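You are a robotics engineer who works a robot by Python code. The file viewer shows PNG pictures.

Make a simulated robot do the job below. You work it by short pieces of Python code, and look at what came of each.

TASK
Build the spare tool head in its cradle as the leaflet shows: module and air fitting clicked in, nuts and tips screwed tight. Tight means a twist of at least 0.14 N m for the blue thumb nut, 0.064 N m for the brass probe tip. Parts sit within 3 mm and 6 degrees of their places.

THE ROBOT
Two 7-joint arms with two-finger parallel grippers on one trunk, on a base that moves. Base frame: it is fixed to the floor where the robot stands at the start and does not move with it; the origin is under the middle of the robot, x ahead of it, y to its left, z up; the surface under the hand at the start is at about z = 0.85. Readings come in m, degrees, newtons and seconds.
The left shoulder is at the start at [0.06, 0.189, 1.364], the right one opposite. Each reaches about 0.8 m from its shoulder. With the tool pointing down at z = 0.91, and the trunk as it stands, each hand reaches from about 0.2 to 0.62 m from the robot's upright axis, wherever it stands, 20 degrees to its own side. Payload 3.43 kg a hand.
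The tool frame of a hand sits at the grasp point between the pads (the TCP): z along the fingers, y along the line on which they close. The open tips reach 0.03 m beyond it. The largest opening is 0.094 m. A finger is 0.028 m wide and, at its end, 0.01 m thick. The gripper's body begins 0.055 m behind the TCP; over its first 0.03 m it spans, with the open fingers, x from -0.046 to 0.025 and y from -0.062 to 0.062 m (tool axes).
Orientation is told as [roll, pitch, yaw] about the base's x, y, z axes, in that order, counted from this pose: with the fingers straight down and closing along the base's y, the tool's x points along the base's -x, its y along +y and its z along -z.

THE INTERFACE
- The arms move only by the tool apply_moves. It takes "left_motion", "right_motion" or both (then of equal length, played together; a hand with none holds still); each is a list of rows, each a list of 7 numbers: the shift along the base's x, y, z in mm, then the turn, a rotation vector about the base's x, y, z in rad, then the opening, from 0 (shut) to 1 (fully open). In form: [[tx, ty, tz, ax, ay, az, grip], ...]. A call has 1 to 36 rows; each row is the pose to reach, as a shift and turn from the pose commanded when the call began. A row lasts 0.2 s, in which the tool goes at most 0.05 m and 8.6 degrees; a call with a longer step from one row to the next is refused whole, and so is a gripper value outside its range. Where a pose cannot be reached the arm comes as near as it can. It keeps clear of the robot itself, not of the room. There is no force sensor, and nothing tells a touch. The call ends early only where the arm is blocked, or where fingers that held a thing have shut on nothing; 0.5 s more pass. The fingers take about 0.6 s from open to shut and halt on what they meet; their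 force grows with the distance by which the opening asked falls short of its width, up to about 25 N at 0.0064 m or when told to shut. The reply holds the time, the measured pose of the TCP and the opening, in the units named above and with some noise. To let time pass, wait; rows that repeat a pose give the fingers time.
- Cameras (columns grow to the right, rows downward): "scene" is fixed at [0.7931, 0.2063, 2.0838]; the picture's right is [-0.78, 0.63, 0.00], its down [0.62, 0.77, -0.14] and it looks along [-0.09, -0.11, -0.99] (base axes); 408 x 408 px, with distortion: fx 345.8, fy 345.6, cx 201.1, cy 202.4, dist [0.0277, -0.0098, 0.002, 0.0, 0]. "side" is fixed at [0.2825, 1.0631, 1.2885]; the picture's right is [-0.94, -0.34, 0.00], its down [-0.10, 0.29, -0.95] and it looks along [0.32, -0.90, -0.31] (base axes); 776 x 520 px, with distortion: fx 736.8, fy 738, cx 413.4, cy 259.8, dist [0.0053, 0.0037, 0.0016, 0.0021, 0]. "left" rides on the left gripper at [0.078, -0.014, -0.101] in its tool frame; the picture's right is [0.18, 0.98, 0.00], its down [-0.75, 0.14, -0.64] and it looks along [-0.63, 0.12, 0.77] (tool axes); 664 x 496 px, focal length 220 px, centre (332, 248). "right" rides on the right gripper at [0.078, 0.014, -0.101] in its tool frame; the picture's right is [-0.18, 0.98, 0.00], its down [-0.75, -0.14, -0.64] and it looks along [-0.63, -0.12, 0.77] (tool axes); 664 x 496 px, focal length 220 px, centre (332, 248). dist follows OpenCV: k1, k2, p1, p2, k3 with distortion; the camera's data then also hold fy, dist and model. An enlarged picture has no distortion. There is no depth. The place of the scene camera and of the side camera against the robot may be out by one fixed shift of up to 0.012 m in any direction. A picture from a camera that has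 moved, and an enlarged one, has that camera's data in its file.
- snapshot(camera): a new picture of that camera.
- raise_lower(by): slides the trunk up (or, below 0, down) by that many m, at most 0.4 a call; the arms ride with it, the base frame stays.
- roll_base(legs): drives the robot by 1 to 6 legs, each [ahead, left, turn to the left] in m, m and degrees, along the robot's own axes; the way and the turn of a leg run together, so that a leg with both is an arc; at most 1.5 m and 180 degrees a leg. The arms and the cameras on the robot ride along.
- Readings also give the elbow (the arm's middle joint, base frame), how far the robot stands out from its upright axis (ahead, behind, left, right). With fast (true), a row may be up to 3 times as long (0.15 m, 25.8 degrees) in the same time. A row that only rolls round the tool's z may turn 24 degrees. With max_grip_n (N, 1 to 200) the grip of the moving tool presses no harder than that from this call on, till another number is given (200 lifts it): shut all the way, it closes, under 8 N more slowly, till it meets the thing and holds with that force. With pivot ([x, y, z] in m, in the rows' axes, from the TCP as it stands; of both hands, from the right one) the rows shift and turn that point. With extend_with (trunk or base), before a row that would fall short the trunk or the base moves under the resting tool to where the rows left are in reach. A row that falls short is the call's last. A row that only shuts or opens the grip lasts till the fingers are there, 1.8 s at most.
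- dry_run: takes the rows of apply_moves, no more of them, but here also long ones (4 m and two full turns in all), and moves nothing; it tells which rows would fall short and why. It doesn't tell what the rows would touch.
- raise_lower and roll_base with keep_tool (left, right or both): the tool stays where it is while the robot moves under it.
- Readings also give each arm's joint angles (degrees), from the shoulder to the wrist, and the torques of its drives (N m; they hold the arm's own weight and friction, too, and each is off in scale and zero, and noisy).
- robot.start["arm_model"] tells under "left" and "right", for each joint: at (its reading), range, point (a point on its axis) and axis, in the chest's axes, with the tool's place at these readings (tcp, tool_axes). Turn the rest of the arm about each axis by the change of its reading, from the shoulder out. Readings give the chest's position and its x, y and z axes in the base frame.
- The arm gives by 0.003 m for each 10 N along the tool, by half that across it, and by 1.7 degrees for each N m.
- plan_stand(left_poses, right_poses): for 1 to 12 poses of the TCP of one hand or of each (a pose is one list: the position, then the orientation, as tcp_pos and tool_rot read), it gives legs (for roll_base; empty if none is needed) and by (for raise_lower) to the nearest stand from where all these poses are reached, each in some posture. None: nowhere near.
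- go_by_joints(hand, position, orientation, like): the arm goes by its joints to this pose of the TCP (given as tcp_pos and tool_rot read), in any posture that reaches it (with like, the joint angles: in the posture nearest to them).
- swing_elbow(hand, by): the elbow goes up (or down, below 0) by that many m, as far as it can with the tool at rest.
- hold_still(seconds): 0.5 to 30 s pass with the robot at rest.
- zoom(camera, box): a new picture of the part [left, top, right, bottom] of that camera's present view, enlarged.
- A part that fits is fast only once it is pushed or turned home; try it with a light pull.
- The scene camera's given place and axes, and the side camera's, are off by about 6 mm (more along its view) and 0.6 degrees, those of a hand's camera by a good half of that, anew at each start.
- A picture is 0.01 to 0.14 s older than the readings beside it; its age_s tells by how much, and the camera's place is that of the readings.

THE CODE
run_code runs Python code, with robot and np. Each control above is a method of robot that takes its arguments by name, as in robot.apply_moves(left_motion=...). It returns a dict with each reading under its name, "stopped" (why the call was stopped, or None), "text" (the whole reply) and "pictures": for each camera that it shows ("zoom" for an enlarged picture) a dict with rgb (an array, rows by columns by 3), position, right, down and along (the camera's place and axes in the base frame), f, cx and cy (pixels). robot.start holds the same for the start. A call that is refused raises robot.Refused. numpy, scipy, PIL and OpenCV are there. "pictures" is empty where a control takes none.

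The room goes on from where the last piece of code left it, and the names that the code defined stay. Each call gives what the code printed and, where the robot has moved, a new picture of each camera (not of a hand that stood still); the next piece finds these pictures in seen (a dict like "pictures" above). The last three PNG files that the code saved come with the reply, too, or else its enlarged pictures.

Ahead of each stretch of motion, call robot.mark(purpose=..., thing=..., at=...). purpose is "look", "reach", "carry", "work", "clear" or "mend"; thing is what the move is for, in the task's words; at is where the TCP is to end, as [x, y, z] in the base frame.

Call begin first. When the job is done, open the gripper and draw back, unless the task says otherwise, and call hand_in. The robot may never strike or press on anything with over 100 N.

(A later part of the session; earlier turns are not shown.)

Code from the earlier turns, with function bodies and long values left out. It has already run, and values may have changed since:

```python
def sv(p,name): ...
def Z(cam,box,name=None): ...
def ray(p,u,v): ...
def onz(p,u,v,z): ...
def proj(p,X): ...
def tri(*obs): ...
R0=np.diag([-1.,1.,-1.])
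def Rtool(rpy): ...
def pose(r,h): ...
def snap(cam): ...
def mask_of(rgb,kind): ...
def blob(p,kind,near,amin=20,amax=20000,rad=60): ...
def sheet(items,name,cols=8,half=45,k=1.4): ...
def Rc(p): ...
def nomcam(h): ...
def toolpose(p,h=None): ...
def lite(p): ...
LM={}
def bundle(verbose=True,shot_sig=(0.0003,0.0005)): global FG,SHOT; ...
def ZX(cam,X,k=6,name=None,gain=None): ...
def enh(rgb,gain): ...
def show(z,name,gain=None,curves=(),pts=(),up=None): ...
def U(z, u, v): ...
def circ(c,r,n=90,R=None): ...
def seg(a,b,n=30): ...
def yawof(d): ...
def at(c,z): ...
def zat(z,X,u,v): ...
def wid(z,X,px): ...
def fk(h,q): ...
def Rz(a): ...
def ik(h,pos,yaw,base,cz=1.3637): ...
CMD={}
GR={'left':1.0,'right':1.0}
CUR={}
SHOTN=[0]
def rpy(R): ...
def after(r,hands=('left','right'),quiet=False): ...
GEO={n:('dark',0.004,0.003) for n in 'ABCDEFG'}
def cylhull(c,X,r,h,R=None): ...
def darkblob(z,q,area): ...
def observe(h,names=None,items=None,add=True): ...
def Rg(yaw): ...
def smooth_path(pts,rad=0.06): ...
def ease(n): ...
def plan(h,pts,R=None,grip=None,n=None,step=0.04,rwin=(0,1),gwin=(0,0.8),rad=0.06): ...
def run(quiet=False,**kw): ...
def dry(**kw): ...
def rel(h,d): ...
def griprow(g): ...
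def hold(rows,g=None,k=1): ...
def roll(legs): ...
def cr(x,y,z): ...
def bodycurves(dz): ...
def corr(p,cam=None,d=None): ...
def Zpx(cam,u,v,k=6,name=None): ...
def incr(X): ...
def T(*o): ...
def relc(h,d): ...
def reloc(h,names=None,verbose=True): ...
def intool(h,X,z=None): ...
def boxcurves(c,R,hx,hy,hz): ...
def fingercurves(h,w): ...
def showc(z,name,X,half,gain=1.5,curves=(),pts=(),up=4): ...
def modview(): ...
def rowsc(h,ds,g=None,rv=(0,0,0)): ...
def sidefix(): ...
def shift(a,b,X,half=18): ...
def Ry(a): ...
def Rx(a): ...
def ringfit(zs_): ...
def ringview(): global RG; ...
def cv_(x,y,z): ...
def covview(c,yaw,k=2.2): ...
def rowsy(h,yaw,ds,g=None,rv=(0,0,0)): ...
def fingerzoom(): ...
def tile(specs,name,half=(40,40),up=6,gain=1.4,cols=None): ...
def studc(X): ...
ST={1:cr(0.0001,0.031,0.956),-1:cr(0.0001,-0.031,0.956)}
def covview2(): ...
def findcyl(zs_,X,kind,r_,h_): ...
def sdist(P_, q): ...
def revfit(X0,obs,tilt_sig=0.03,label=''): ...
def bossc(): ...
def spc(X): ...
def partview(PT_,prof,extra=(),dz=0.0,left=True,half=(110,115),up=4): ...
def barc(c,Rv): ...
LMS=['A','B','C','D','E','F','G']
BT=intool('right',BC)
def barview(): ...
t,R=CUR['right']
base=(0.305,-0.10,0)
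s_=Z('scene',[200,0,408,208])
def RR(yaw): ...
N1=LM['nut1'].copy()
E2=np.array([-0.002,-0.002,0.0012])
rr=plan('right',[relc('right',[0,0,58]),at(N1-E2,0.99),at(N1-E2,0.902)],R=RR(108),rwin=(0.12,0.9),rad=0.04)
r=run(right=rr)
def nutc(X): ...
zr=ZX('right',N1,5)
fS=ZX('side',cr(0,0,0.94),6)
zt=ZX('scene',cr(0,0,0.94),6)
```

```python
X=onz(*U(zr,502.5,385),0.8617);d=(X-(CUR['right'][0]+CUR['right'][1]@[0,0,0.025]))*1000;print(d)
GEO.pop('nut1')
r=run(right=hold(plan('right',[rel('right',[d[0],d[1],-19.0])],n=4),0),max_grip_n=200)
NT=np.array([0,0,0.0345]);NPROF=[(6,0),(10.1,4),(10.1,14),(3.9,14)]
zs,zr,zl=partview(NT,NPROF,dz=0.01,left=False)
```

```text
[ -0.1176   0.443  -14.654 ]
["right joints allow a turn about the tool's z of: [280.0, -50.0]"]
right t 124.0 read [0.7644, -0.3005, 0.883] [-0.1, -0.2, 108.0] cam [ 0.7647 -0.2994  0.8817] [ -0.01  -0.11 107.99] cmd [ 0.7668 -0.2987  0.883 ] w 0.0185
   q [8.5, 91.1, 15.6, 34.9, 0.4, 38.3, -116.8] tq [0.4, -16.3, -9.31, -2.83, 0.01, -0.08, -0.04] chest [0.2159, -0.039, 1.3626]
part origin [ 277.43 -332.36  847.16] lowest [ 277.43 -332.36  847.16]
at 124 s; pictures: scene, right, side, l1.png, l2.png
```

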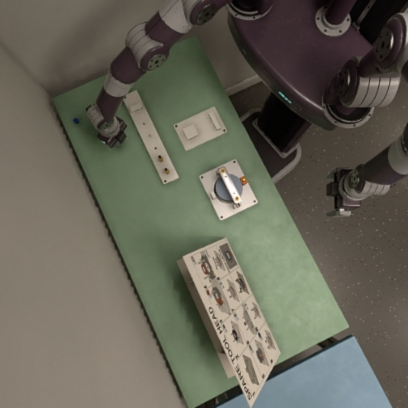

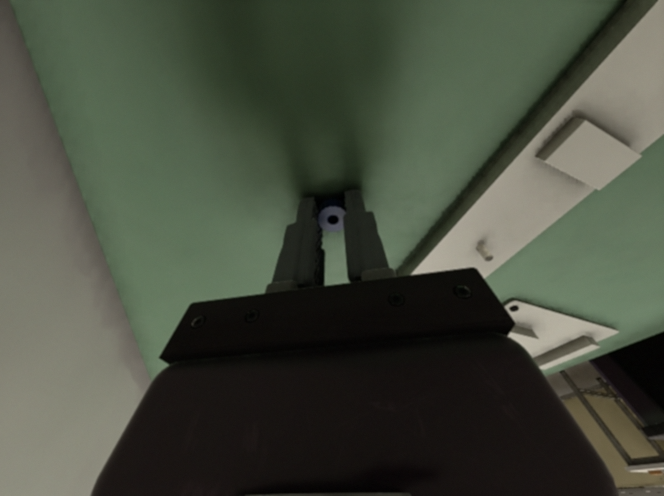

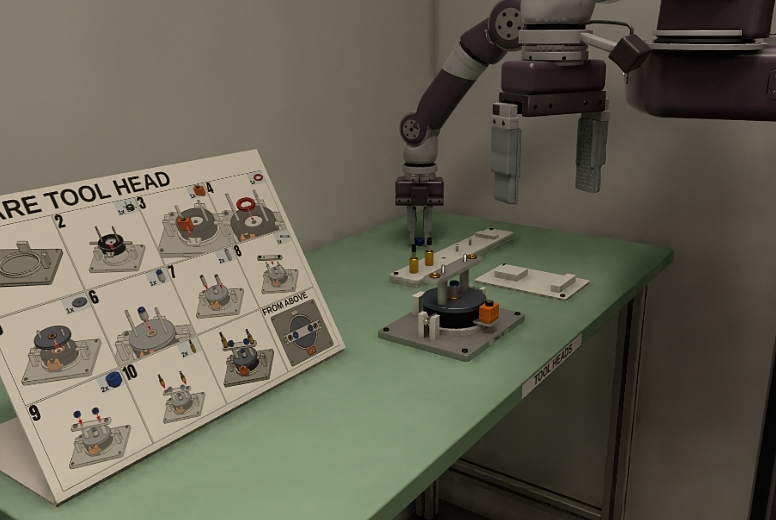

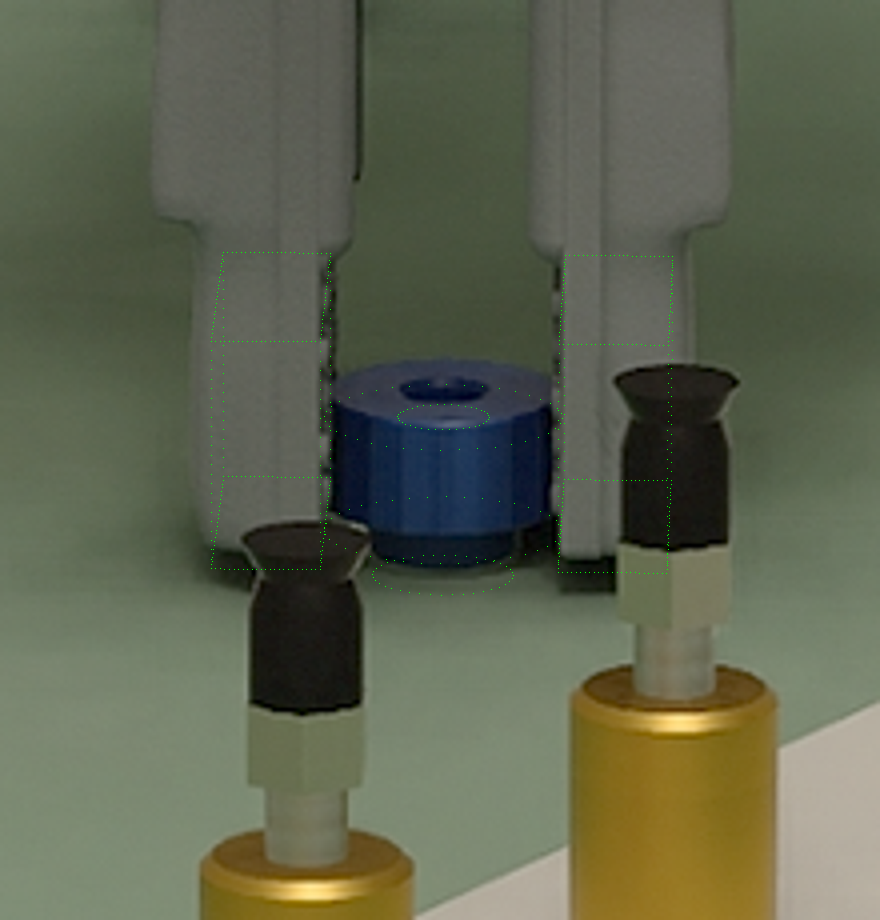

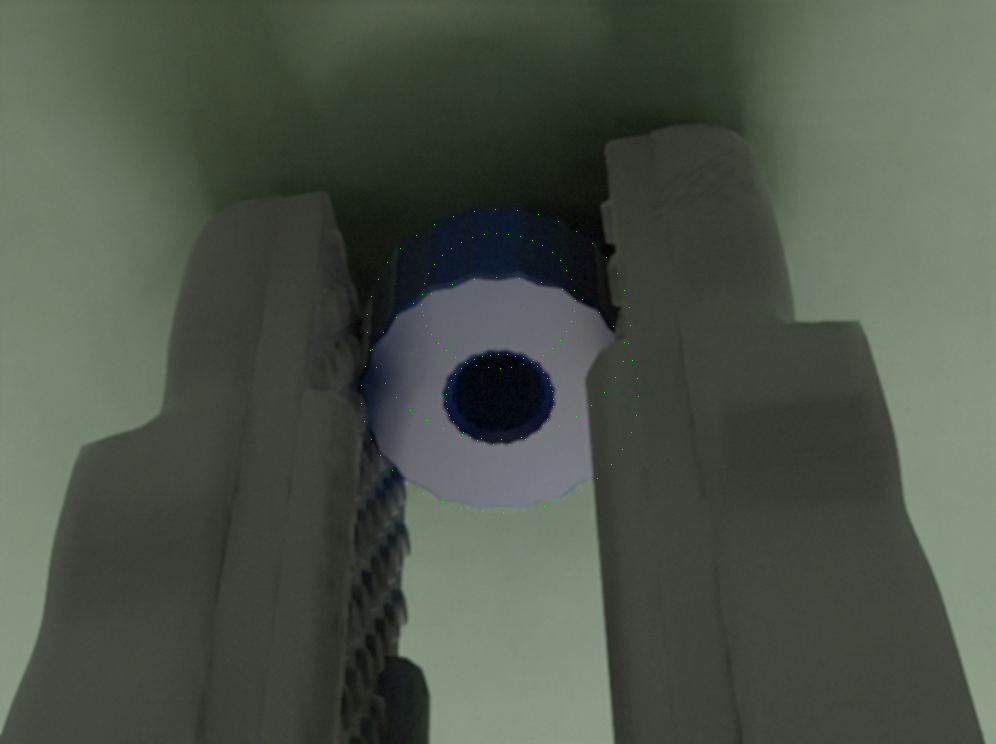

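```python
NT=np.array([0.0005,0,0.0336])
ST[1]=cr(0.00035,0.03095,0.956);ST[-1]=cr(0.0005,-0.0311,0.956)
robot.mark(purpose='carry',thing='first blue thumb nut',at=list(at(ST[1],0.987)))
ERR=np.array([-0.0018,-0.0015,0.001])
Rn=RR(208);tgt=at(ST[1],0.9588)-Rn@NT-ERR
rr=plan('right',[rel('right',[-5,5,95]),at(tgt,1.02)+[0.04,-0.09,0],at(tgt,1.02),tgt],R=Rn,rwin=(0.05,0.92),rad=0.04);print(len(rr));dry(right=rr)
r=run(right=rr)
reloc('right',LMS)
zs,zr,zl=partview(NT,NPROF,studc(ST[1])[:3],dz=0.0,left=True)
```

```text
21
every row is in reach
["right joints allow a turn about the tool's z of: [330.0, -10.0]"]
right t 129.4 read [0.5827, 0.1173, 0.9923] [0.2, -0.1, -152.0] cam [0.582  0.1182 0.9931] [   0.27   -0.08 -151.89] cmd [0.5836 0.1208 0.9914] w 0.0185
   q [-48.3, 58.7, 29.8, 61.0, -0.2, 30.6, -159.7] tq [0.68, -15.33, -9.47, -2.29, 0.0, -0.09, -0.08] chest [0.2144, -0.0376, 1.3617]
right reloc ['A', 'C', 'D', 'F'] [-0.2 -0.   0.9 -0.3 -0.1 -0.7] res 0.4 tool [0.5814 0.1182 0.9925] cr [ -0.08  29.4  992.48] [   0.23   -0.09 -151.87]
part origin [  0.34  29.6  958.88] lowest [  0.34  29.6  958.88]
at 129 s; pictures: scene, right, side, l1.png, l2.png, l3.png
```

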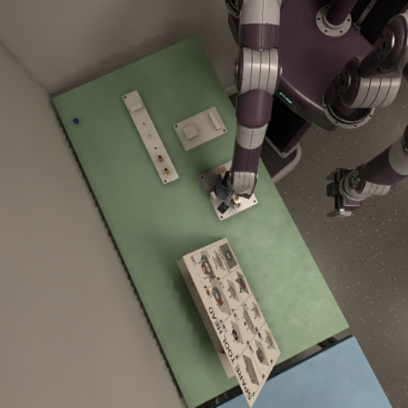

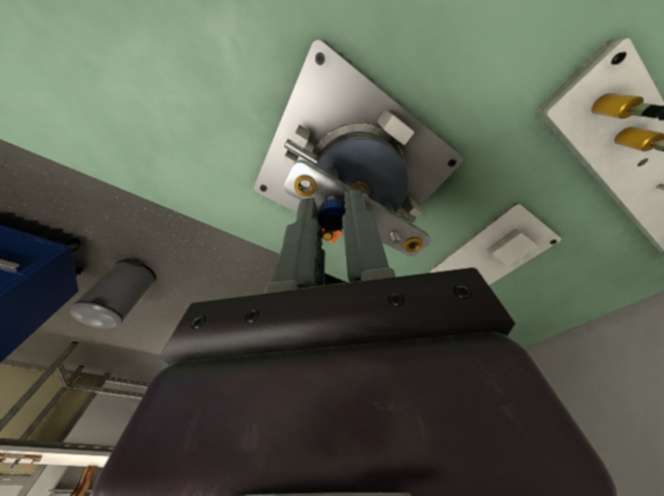

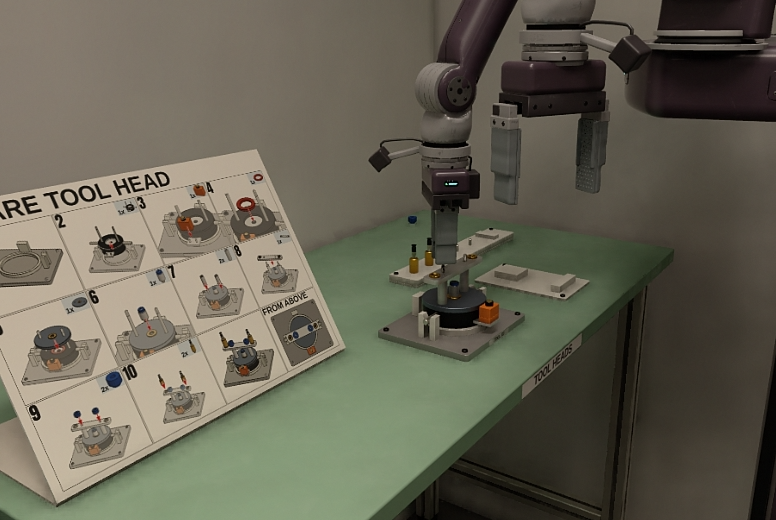

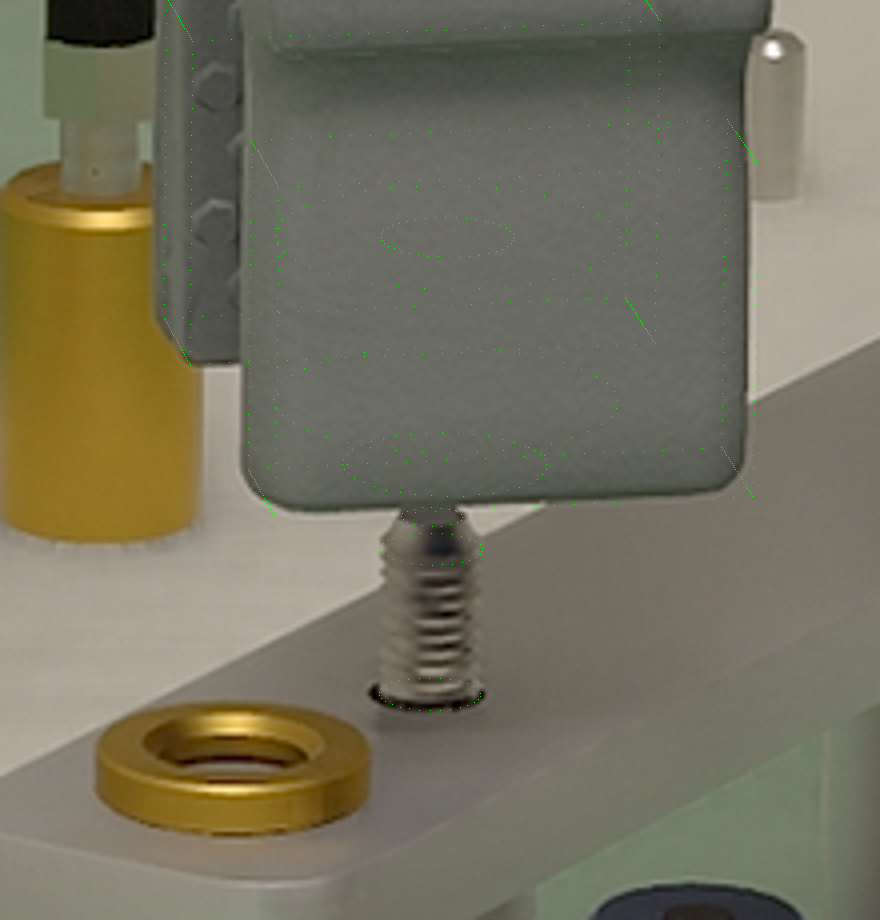

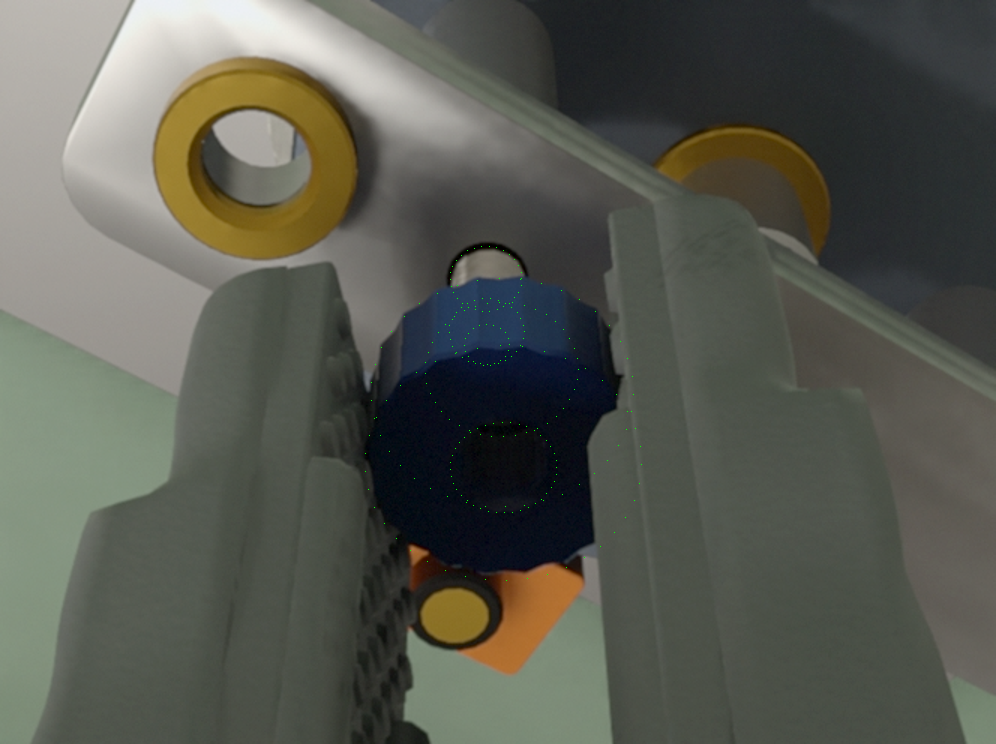

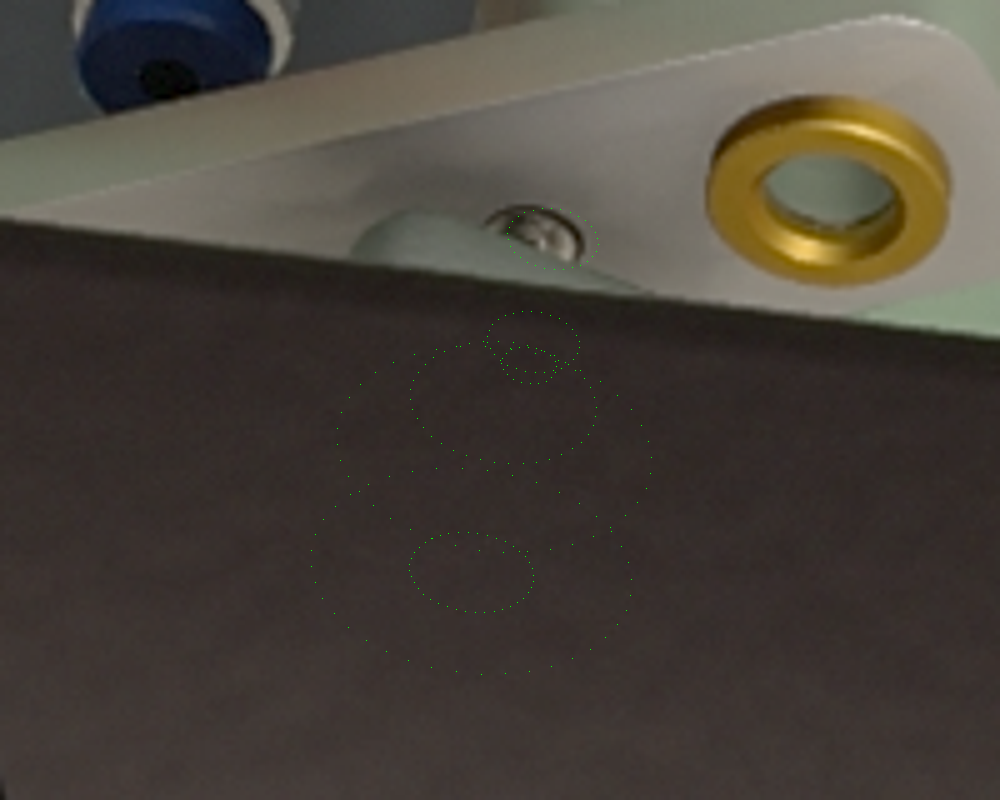

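```python
r=run(right=rowsc('right',[(0,0.5,-0.6),(0,0.95,-1.8),(0,0.95,-4),(0,0.95,-6.2)]))
reloc('right',LMS);print('err',(CUR['right'][0]-CMD['right'][0])*1000)
zs,zr,zl=partview(NT,NPROF,studc(ST[1])[:3],dz=0.0,left=False)
```

```text
["right joints allow a turn about the tool's z of: [330.0, -10.0]"]
right t 130.6 read [0.5818, 0.1185, 0.9867] [0.2, -0.2, -152.0] cam [0.5834 0.1199 0.9865] [   0.22   -0.14 -151.75] cmd [0.5838 0.1217 0.9852] w 0.0185
   q [-48.3, 60.1, 29.5, 59.9, -0.2, 30.8, -159.6] tq [0.5, -15.03, -10.31, -3.03, -0.02, -0.12, -0.06] chest [0.2144, -0.0377, 1.3617]
right reloc ['A', 'C', 'D', 'F'] [ 0.1  1.2  1.1 -0.4 -0.9  1.3] res 0.7 tool [0.5819 0.1193 0.9865] cr [  0.07  30.66 986.46] [   0.22   -0.17 -151.84]
err [-1.9275 -2.3968  1.2643]
part origin [  0.45  30.83 952.86] lowest [  0.45  30.83 952.86]
at 131 s; pictures: scene, right, side, l1.png, l2.png
```

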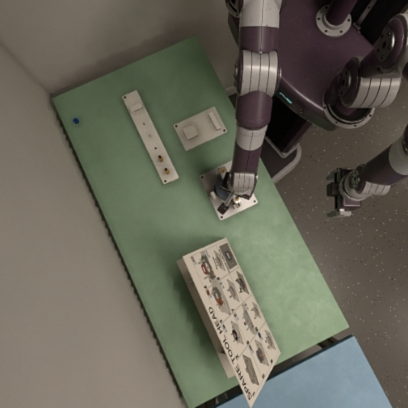

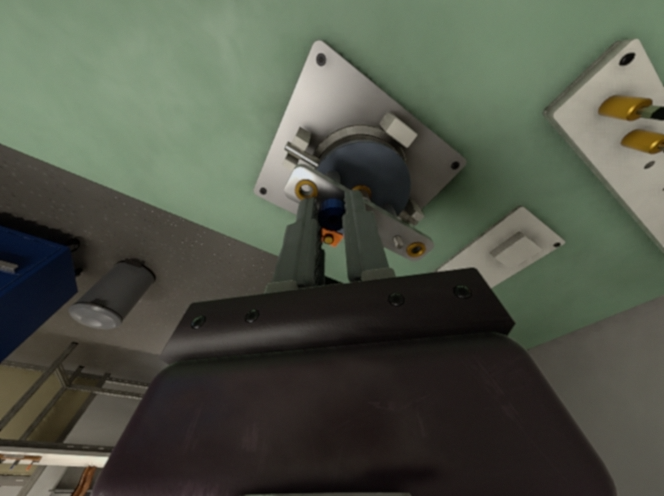

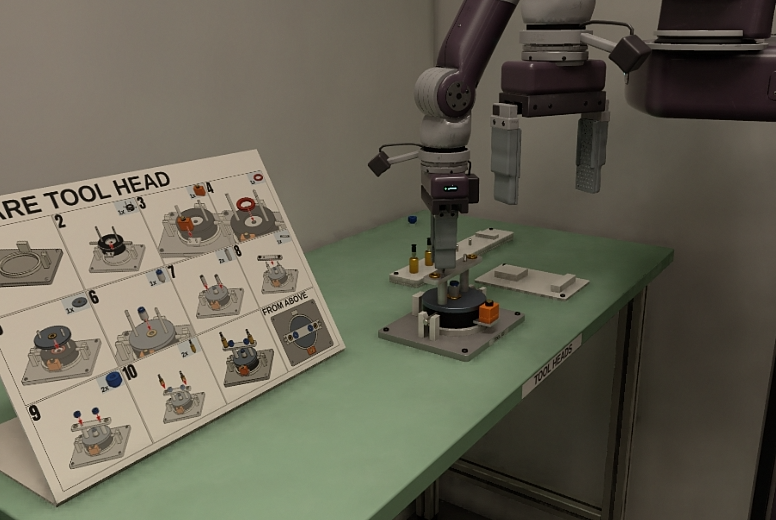

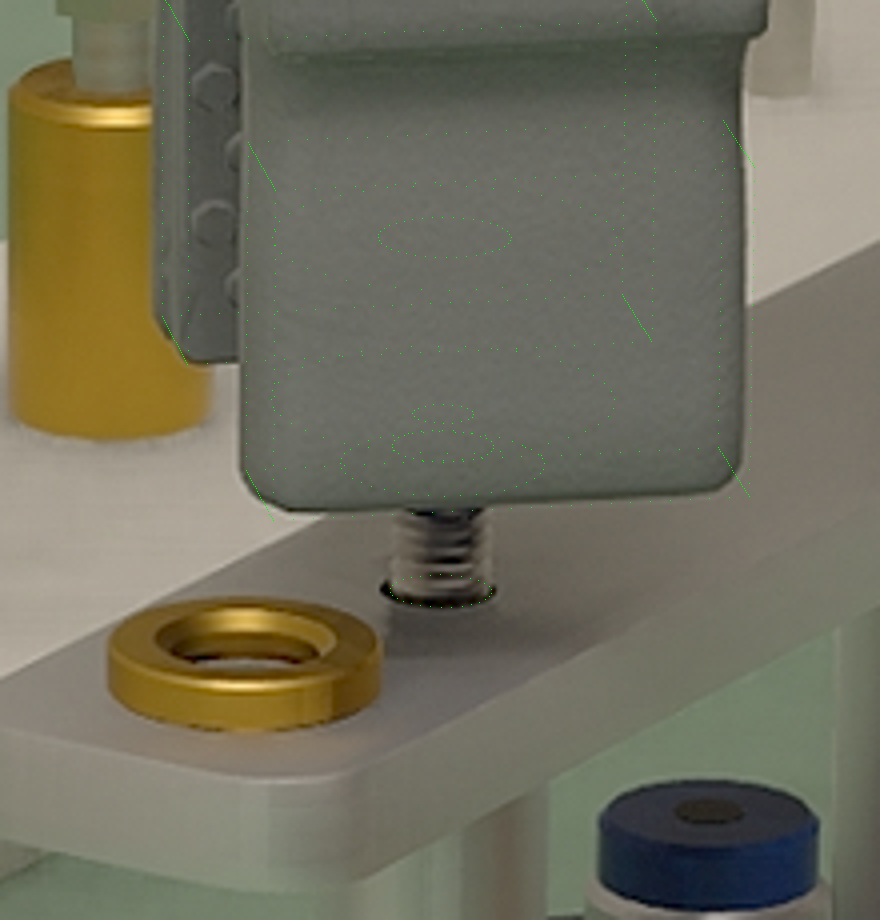

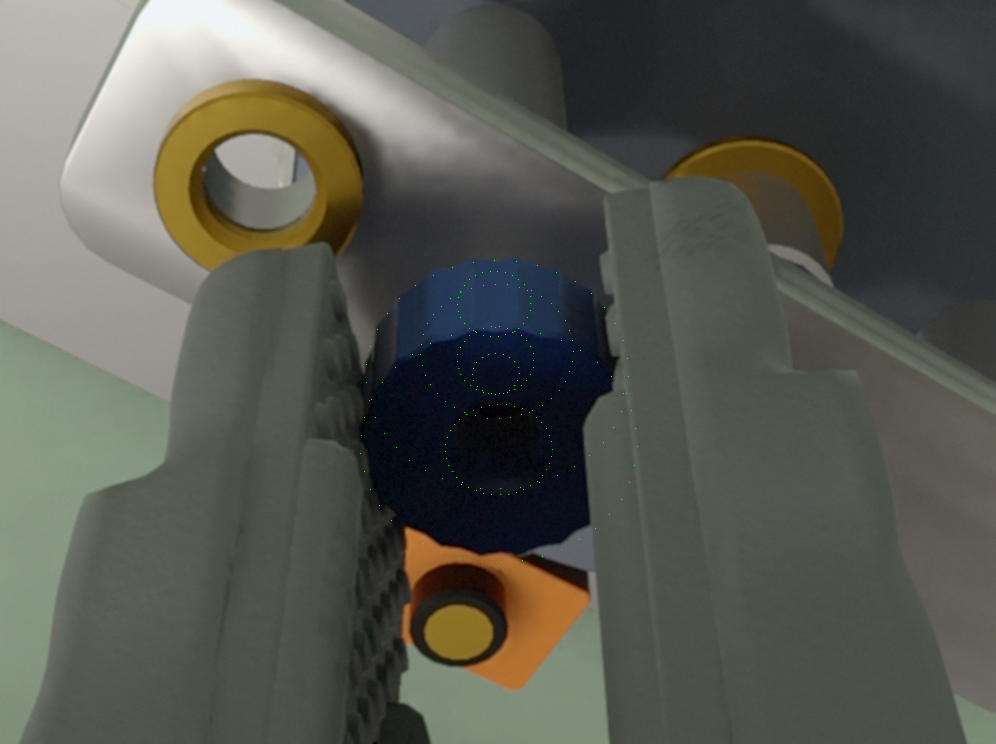

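```python
def status(PT_):
    reloc('right',LMS,verbose=False);t,R=CUR['right'];print('part',incr(t+R@PT_),'rpy',rpy(R).round(2),'err',((t-CMD['right'][0])*1000).round(2),'cmd yaw',rpy(CMD['right'][1]).round(2))
r=run(right=rowsc('right',[(0,0,-1.5),(0,0,-3)]))
status(NT)
zs,zr,zl=partview(NT,NPROF,studc(ST[1])[:3],dz=0.0,left=False)
```

```text
["right joints allow a turn about the tool's z of: [330.0, -10.0]"]
right t 131.2 read [0.5817, 0.1196, 0.985] [0.2, -0.2, -152.0] cam [0.5826 0.1187 0.9817] [   0.26   -0.17 -151.85] cmd [0.5838 0.1217 0.9822] w 0.0185
   q [-48.4, 60.6, 29.4, 59.6, -0.3, 30.6, -159.5] tq [-0.06, -15.14, -10.04, -2.92, -0.02, -0.15, 0.0] chest [0.2145, -0.0377, 1.3617]
part [ -0.1   30.75 949.75] rpy [   0.25   -0.18 -151.86] err [-2.49 -2.33  1.16] cmd yaw [   0.      0.   -151.85]
part origin [ -0.1   30.75 949.75] lowest [ -0.1   30.75 949.75]
at 131 s; pictures: scene, right, side, l1.png, l2.png
```

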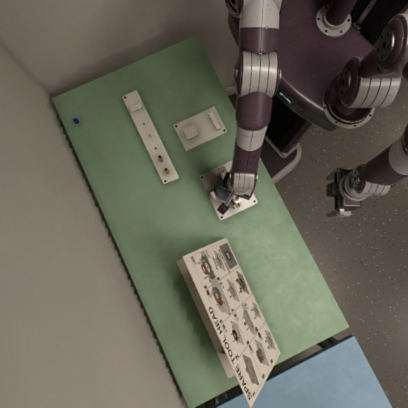

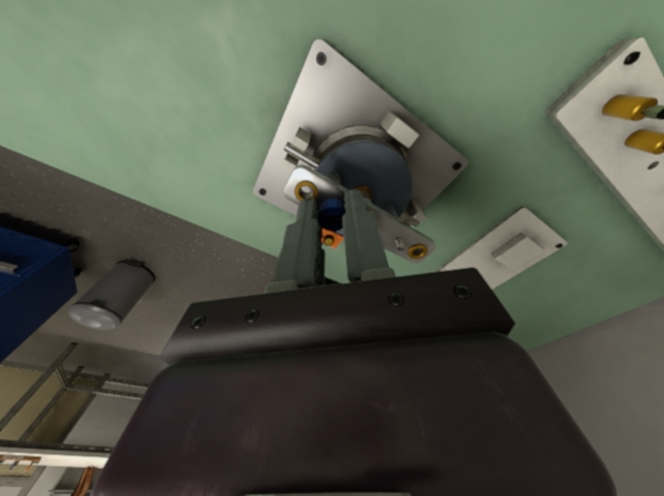

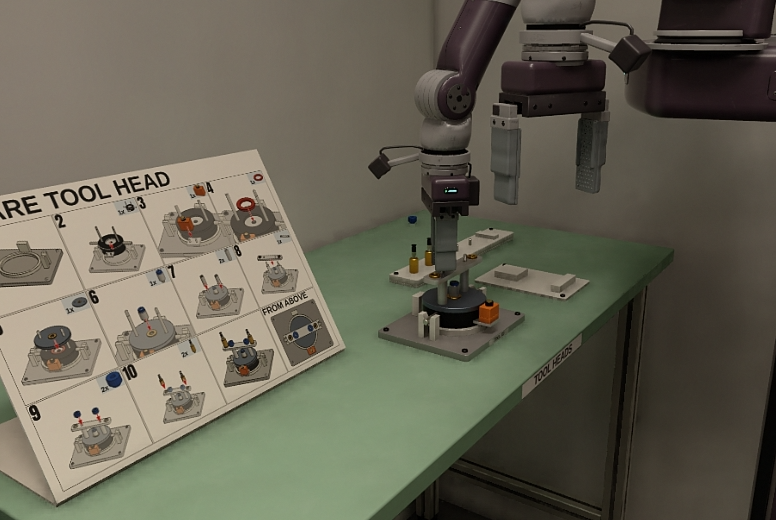

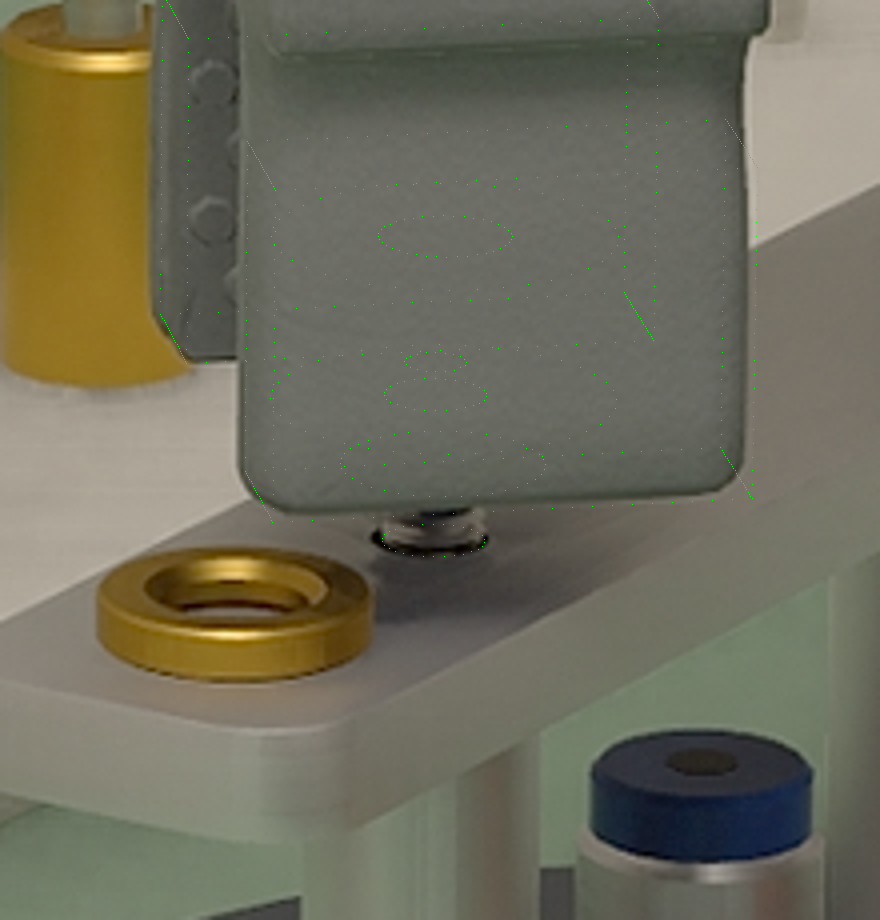

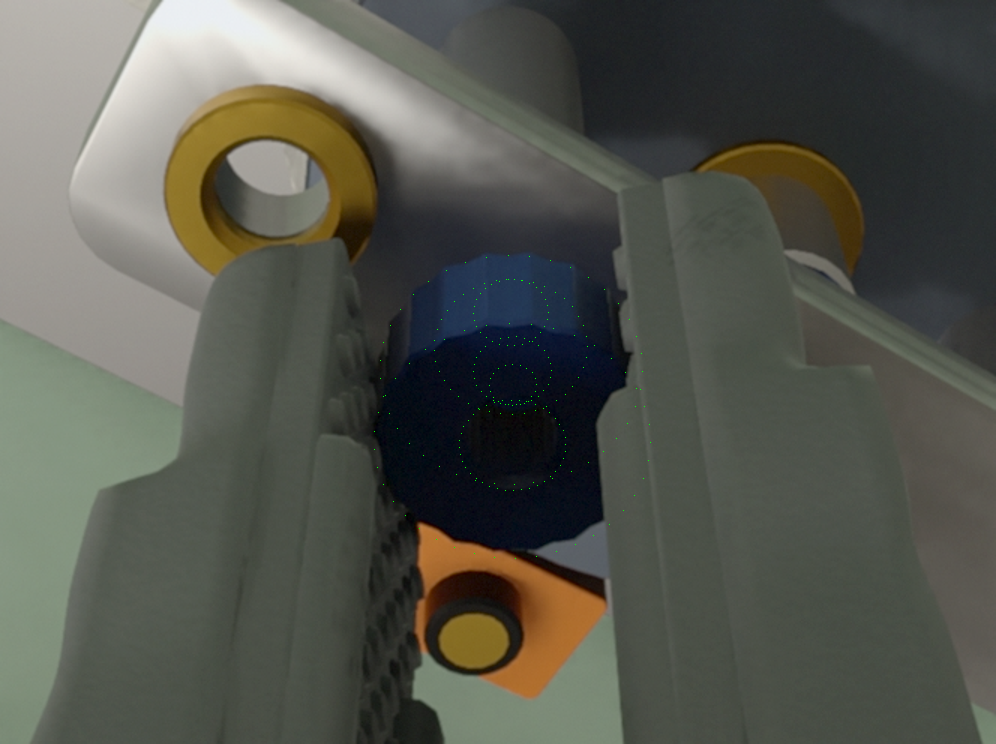

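```python
r=run(right=rowsc('right',[(0,0,-1.8),(0,0,-3.5)]))
status(NT)
zs,zr,zl=partview(NT,NPROF,studc(ST[1])[:3],dz=0.0,left=False)
```

```text
["right joints allow a turn about the tool's z of: [330.0, -10.0]"]
right t 131.8 read [0.5819, 0.1192, 0.9832] [0.1, -0.1, -152.0] cam [0.5826 0.1191 0.9827] [   0.09   -0.07 -151.87] cmd [0.5838 0.1217 0.9787] w 0.0185
   q [-48.3, 60.8, 29.4, 59.4, -0.1, 30.4, -159.7] tq [0.03, -12.03, -7.06, -1.46, -0.08, 0.01, -0.03] chest [0.2127, -0.0394, 1.3623]
part [  0.06  30.75 948.97] rpy [   0.09   -0.09 -151.89] err [-2.34 -2.48  3.87] cmd yaw [   0.      0.   -151.85]
part origin [  0.06  30.75 948.97] lowest [  0.06  30.75 948.97]
at 132 s; pictures: scene, side, l1.png, l2.png
```

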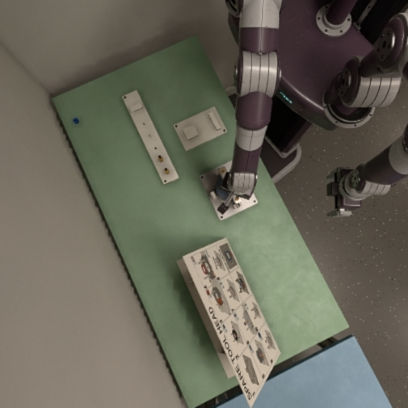

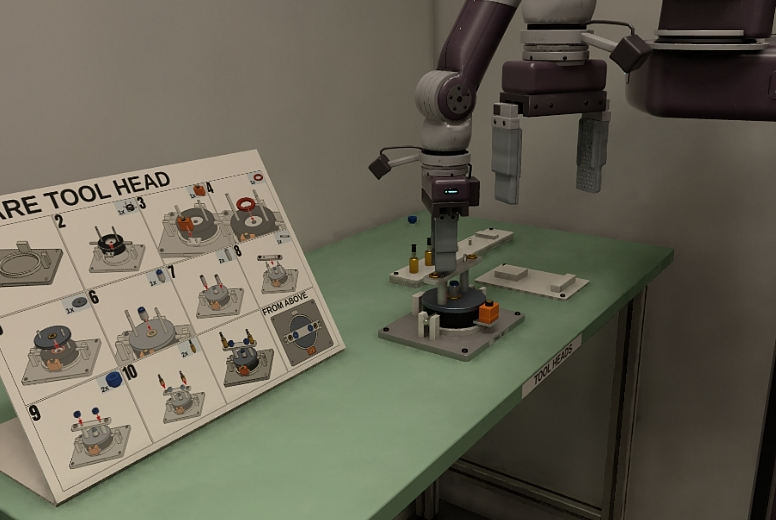

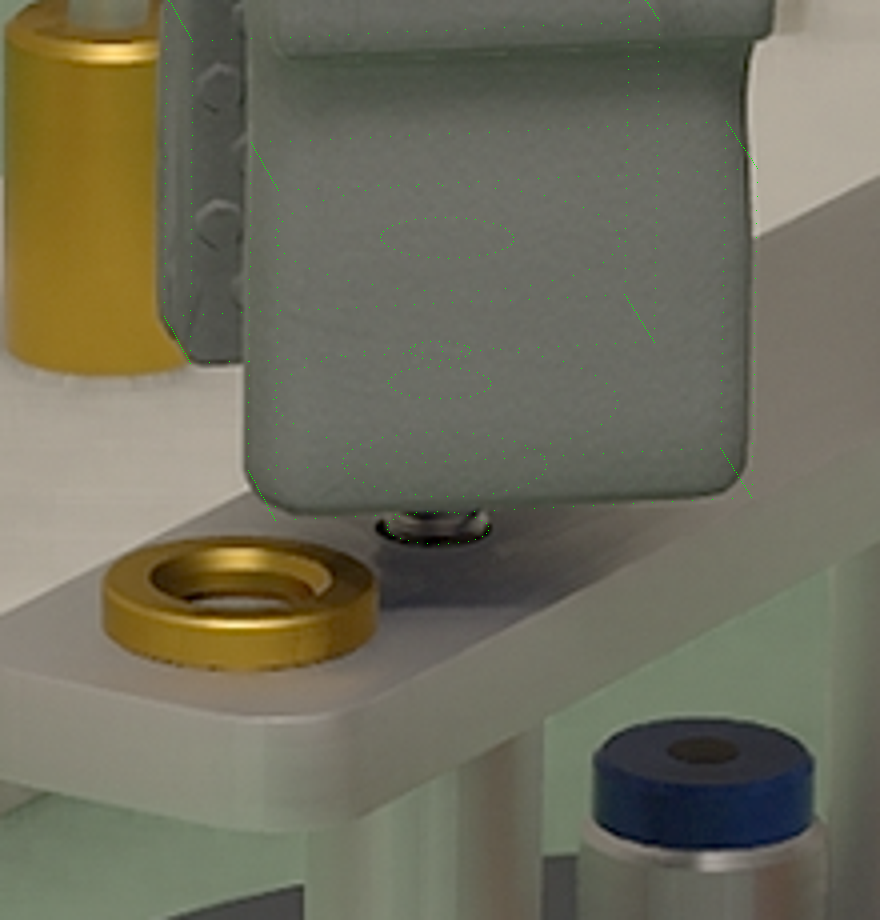

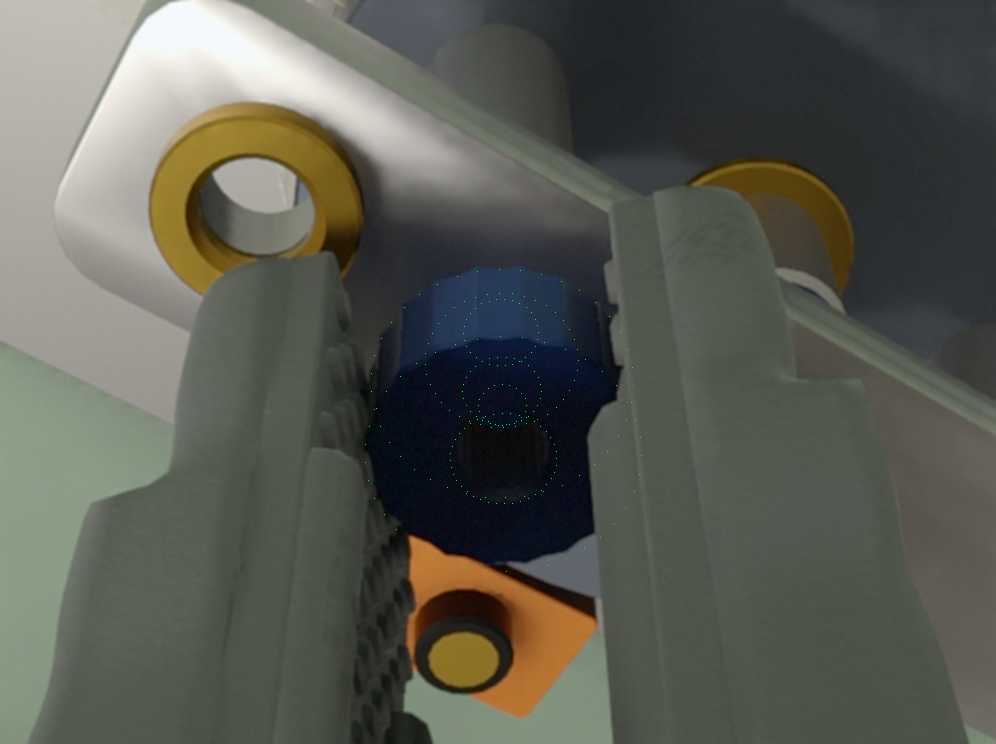

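```python
def turn(deg,step=22,dz=0,dxy=(0,0),g=None):
    n=int(np.ceil(abs(deg)/step))+(1 if abs(deg)>50 else 0);w=np.ones(n)
    if n>2: w[0]=w[-1]=0.5
    e=np.cumsum(w)/w.sum();ax=-CMD['right'][1][:,2]
    return [[float(dxy[0]*k),float(dxy[1]*k),float(dz*k),*map(float,ax*np.radians(deg*k)),float(GR['right'] if g is None else g)] for k in e]
robot.mark(purpose='work',thing='first blue thumb nut',at=list(at(ST[1],0.979)))
r=run(right=turn(-100,step=17))
status(NT)
zs,zr,zl=partview(NT,NPROF,studc(ST[1])[:3],dz=0.0,left=False)
```

```text
["right joints allow a turn about the tool's z of: [230.0, -110.0]"]
right t 133.5 read [0.5811, 0.1196, 0.9828] [-0.3, -0.2, 108.1] cam [0.5815 0.1197 0.9815] [ -0.26   0.04 108.16] cmd [0.5838 0.1217 0.9787] w 0.0185
   q [-48.4, 60.6, 29.6, 59.8, -0.1, 29.7, -59.6] tq [0.37, -12.25, -6.51, -0.95, 0.05, 0.18, -0.02] chest [0.2137, -0.0377, 1.3621]
part [ -0.02  31.55 948.54] rpy [ -0.27   0.03 108.15] err [-2.12 -1.07  3.44] cmd yaw [  0.     0.   108.15]
part origin [ -0.02  31.55 948.54] lowest [ -0.02  31.55 948.54]
at 133 s; pictures: scene, right, side, l1.png, l2.png
```

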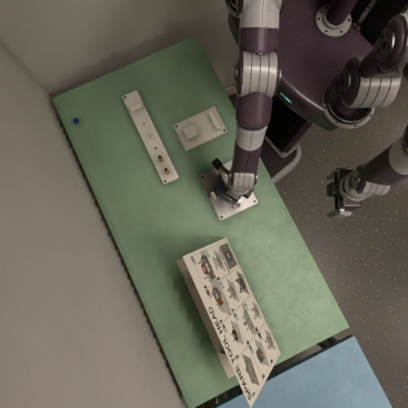

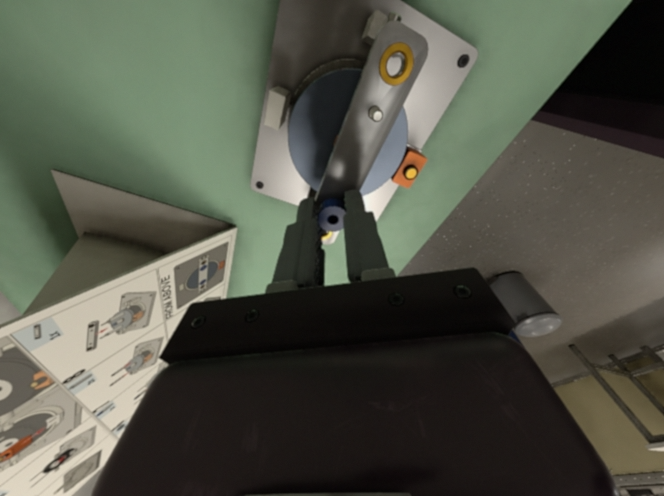

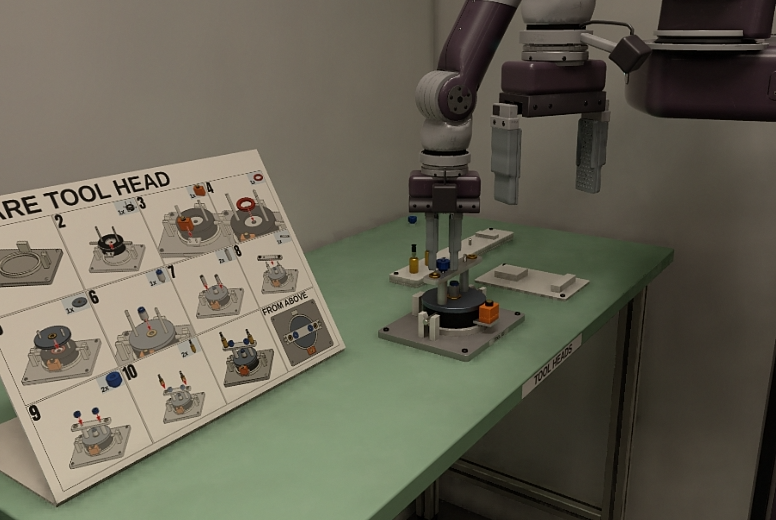

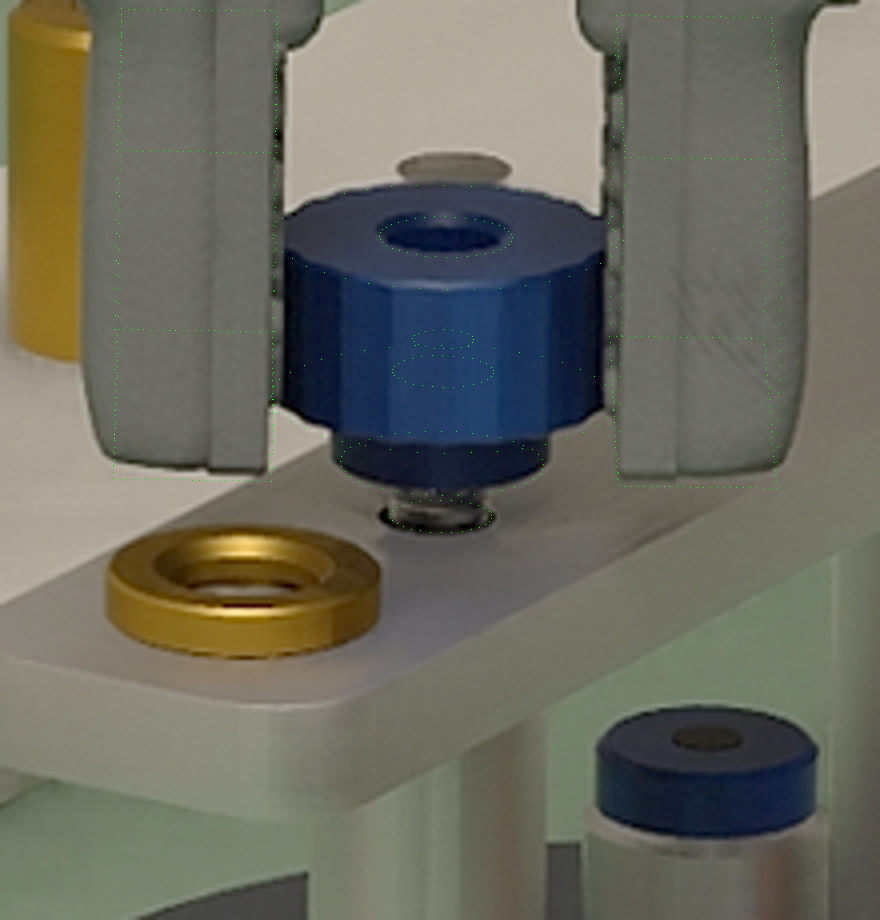

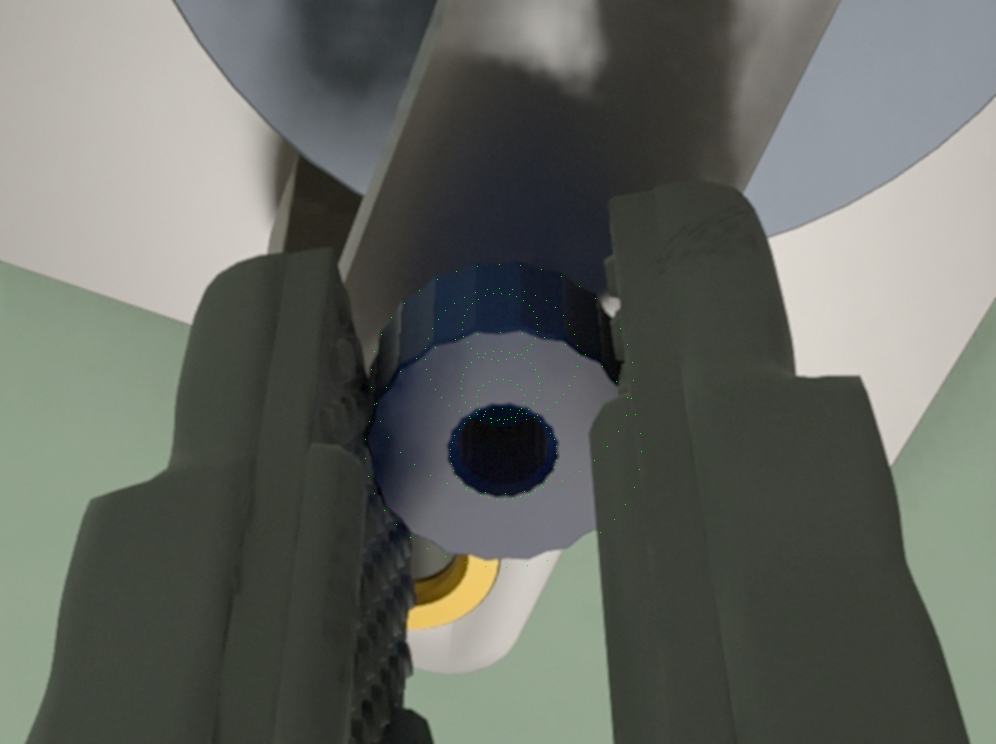

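```python
NBOX=[390,225,519,312]
def sideN(): p=Z('side',NBOX);p['cam']='side';p['shot']=SHOTN[0];return p
n0=sideN()
r=run(right=turn(-226))
status(NT)
zs,zr,zl=partview(NT,NPROF,studc(ST[1])[:3],dz=0.0,left=False)
```

```text
["right joints allow a turn about the tool's z of: [0.0, -330.0]"]
right t 136.3 read [0.5818, 0.1177, 0.9819] [0.1, -0.2, -117.8] cam [0.5814 0.1195 0.9822] [   0.01   -0.14 -117.8 ] cmd [0.5838 0.1217 0.9787] w 0.0185
   q [-48.4, 61.0, 29.2, 59.6, -0.1, 30.3, 166.3] tq [0.41, -13.17, -7.9, -1.72, -0.02, -0.08, -0.02] chest [0.2135, -0.0379, 1.3621]
part [ -0.32  30.63 948.13] rpy [   0.03   -0.16 -117.79] err [-2.52 -2.69  3.03] cmd yaw [   0.      0.   -117.85]
part origin [ -0.32  30.63 948.13] lowest [ -0.32  30.63 948.13]
at 136 s; pictures: scene, right, side, l1.png, l2.png
```

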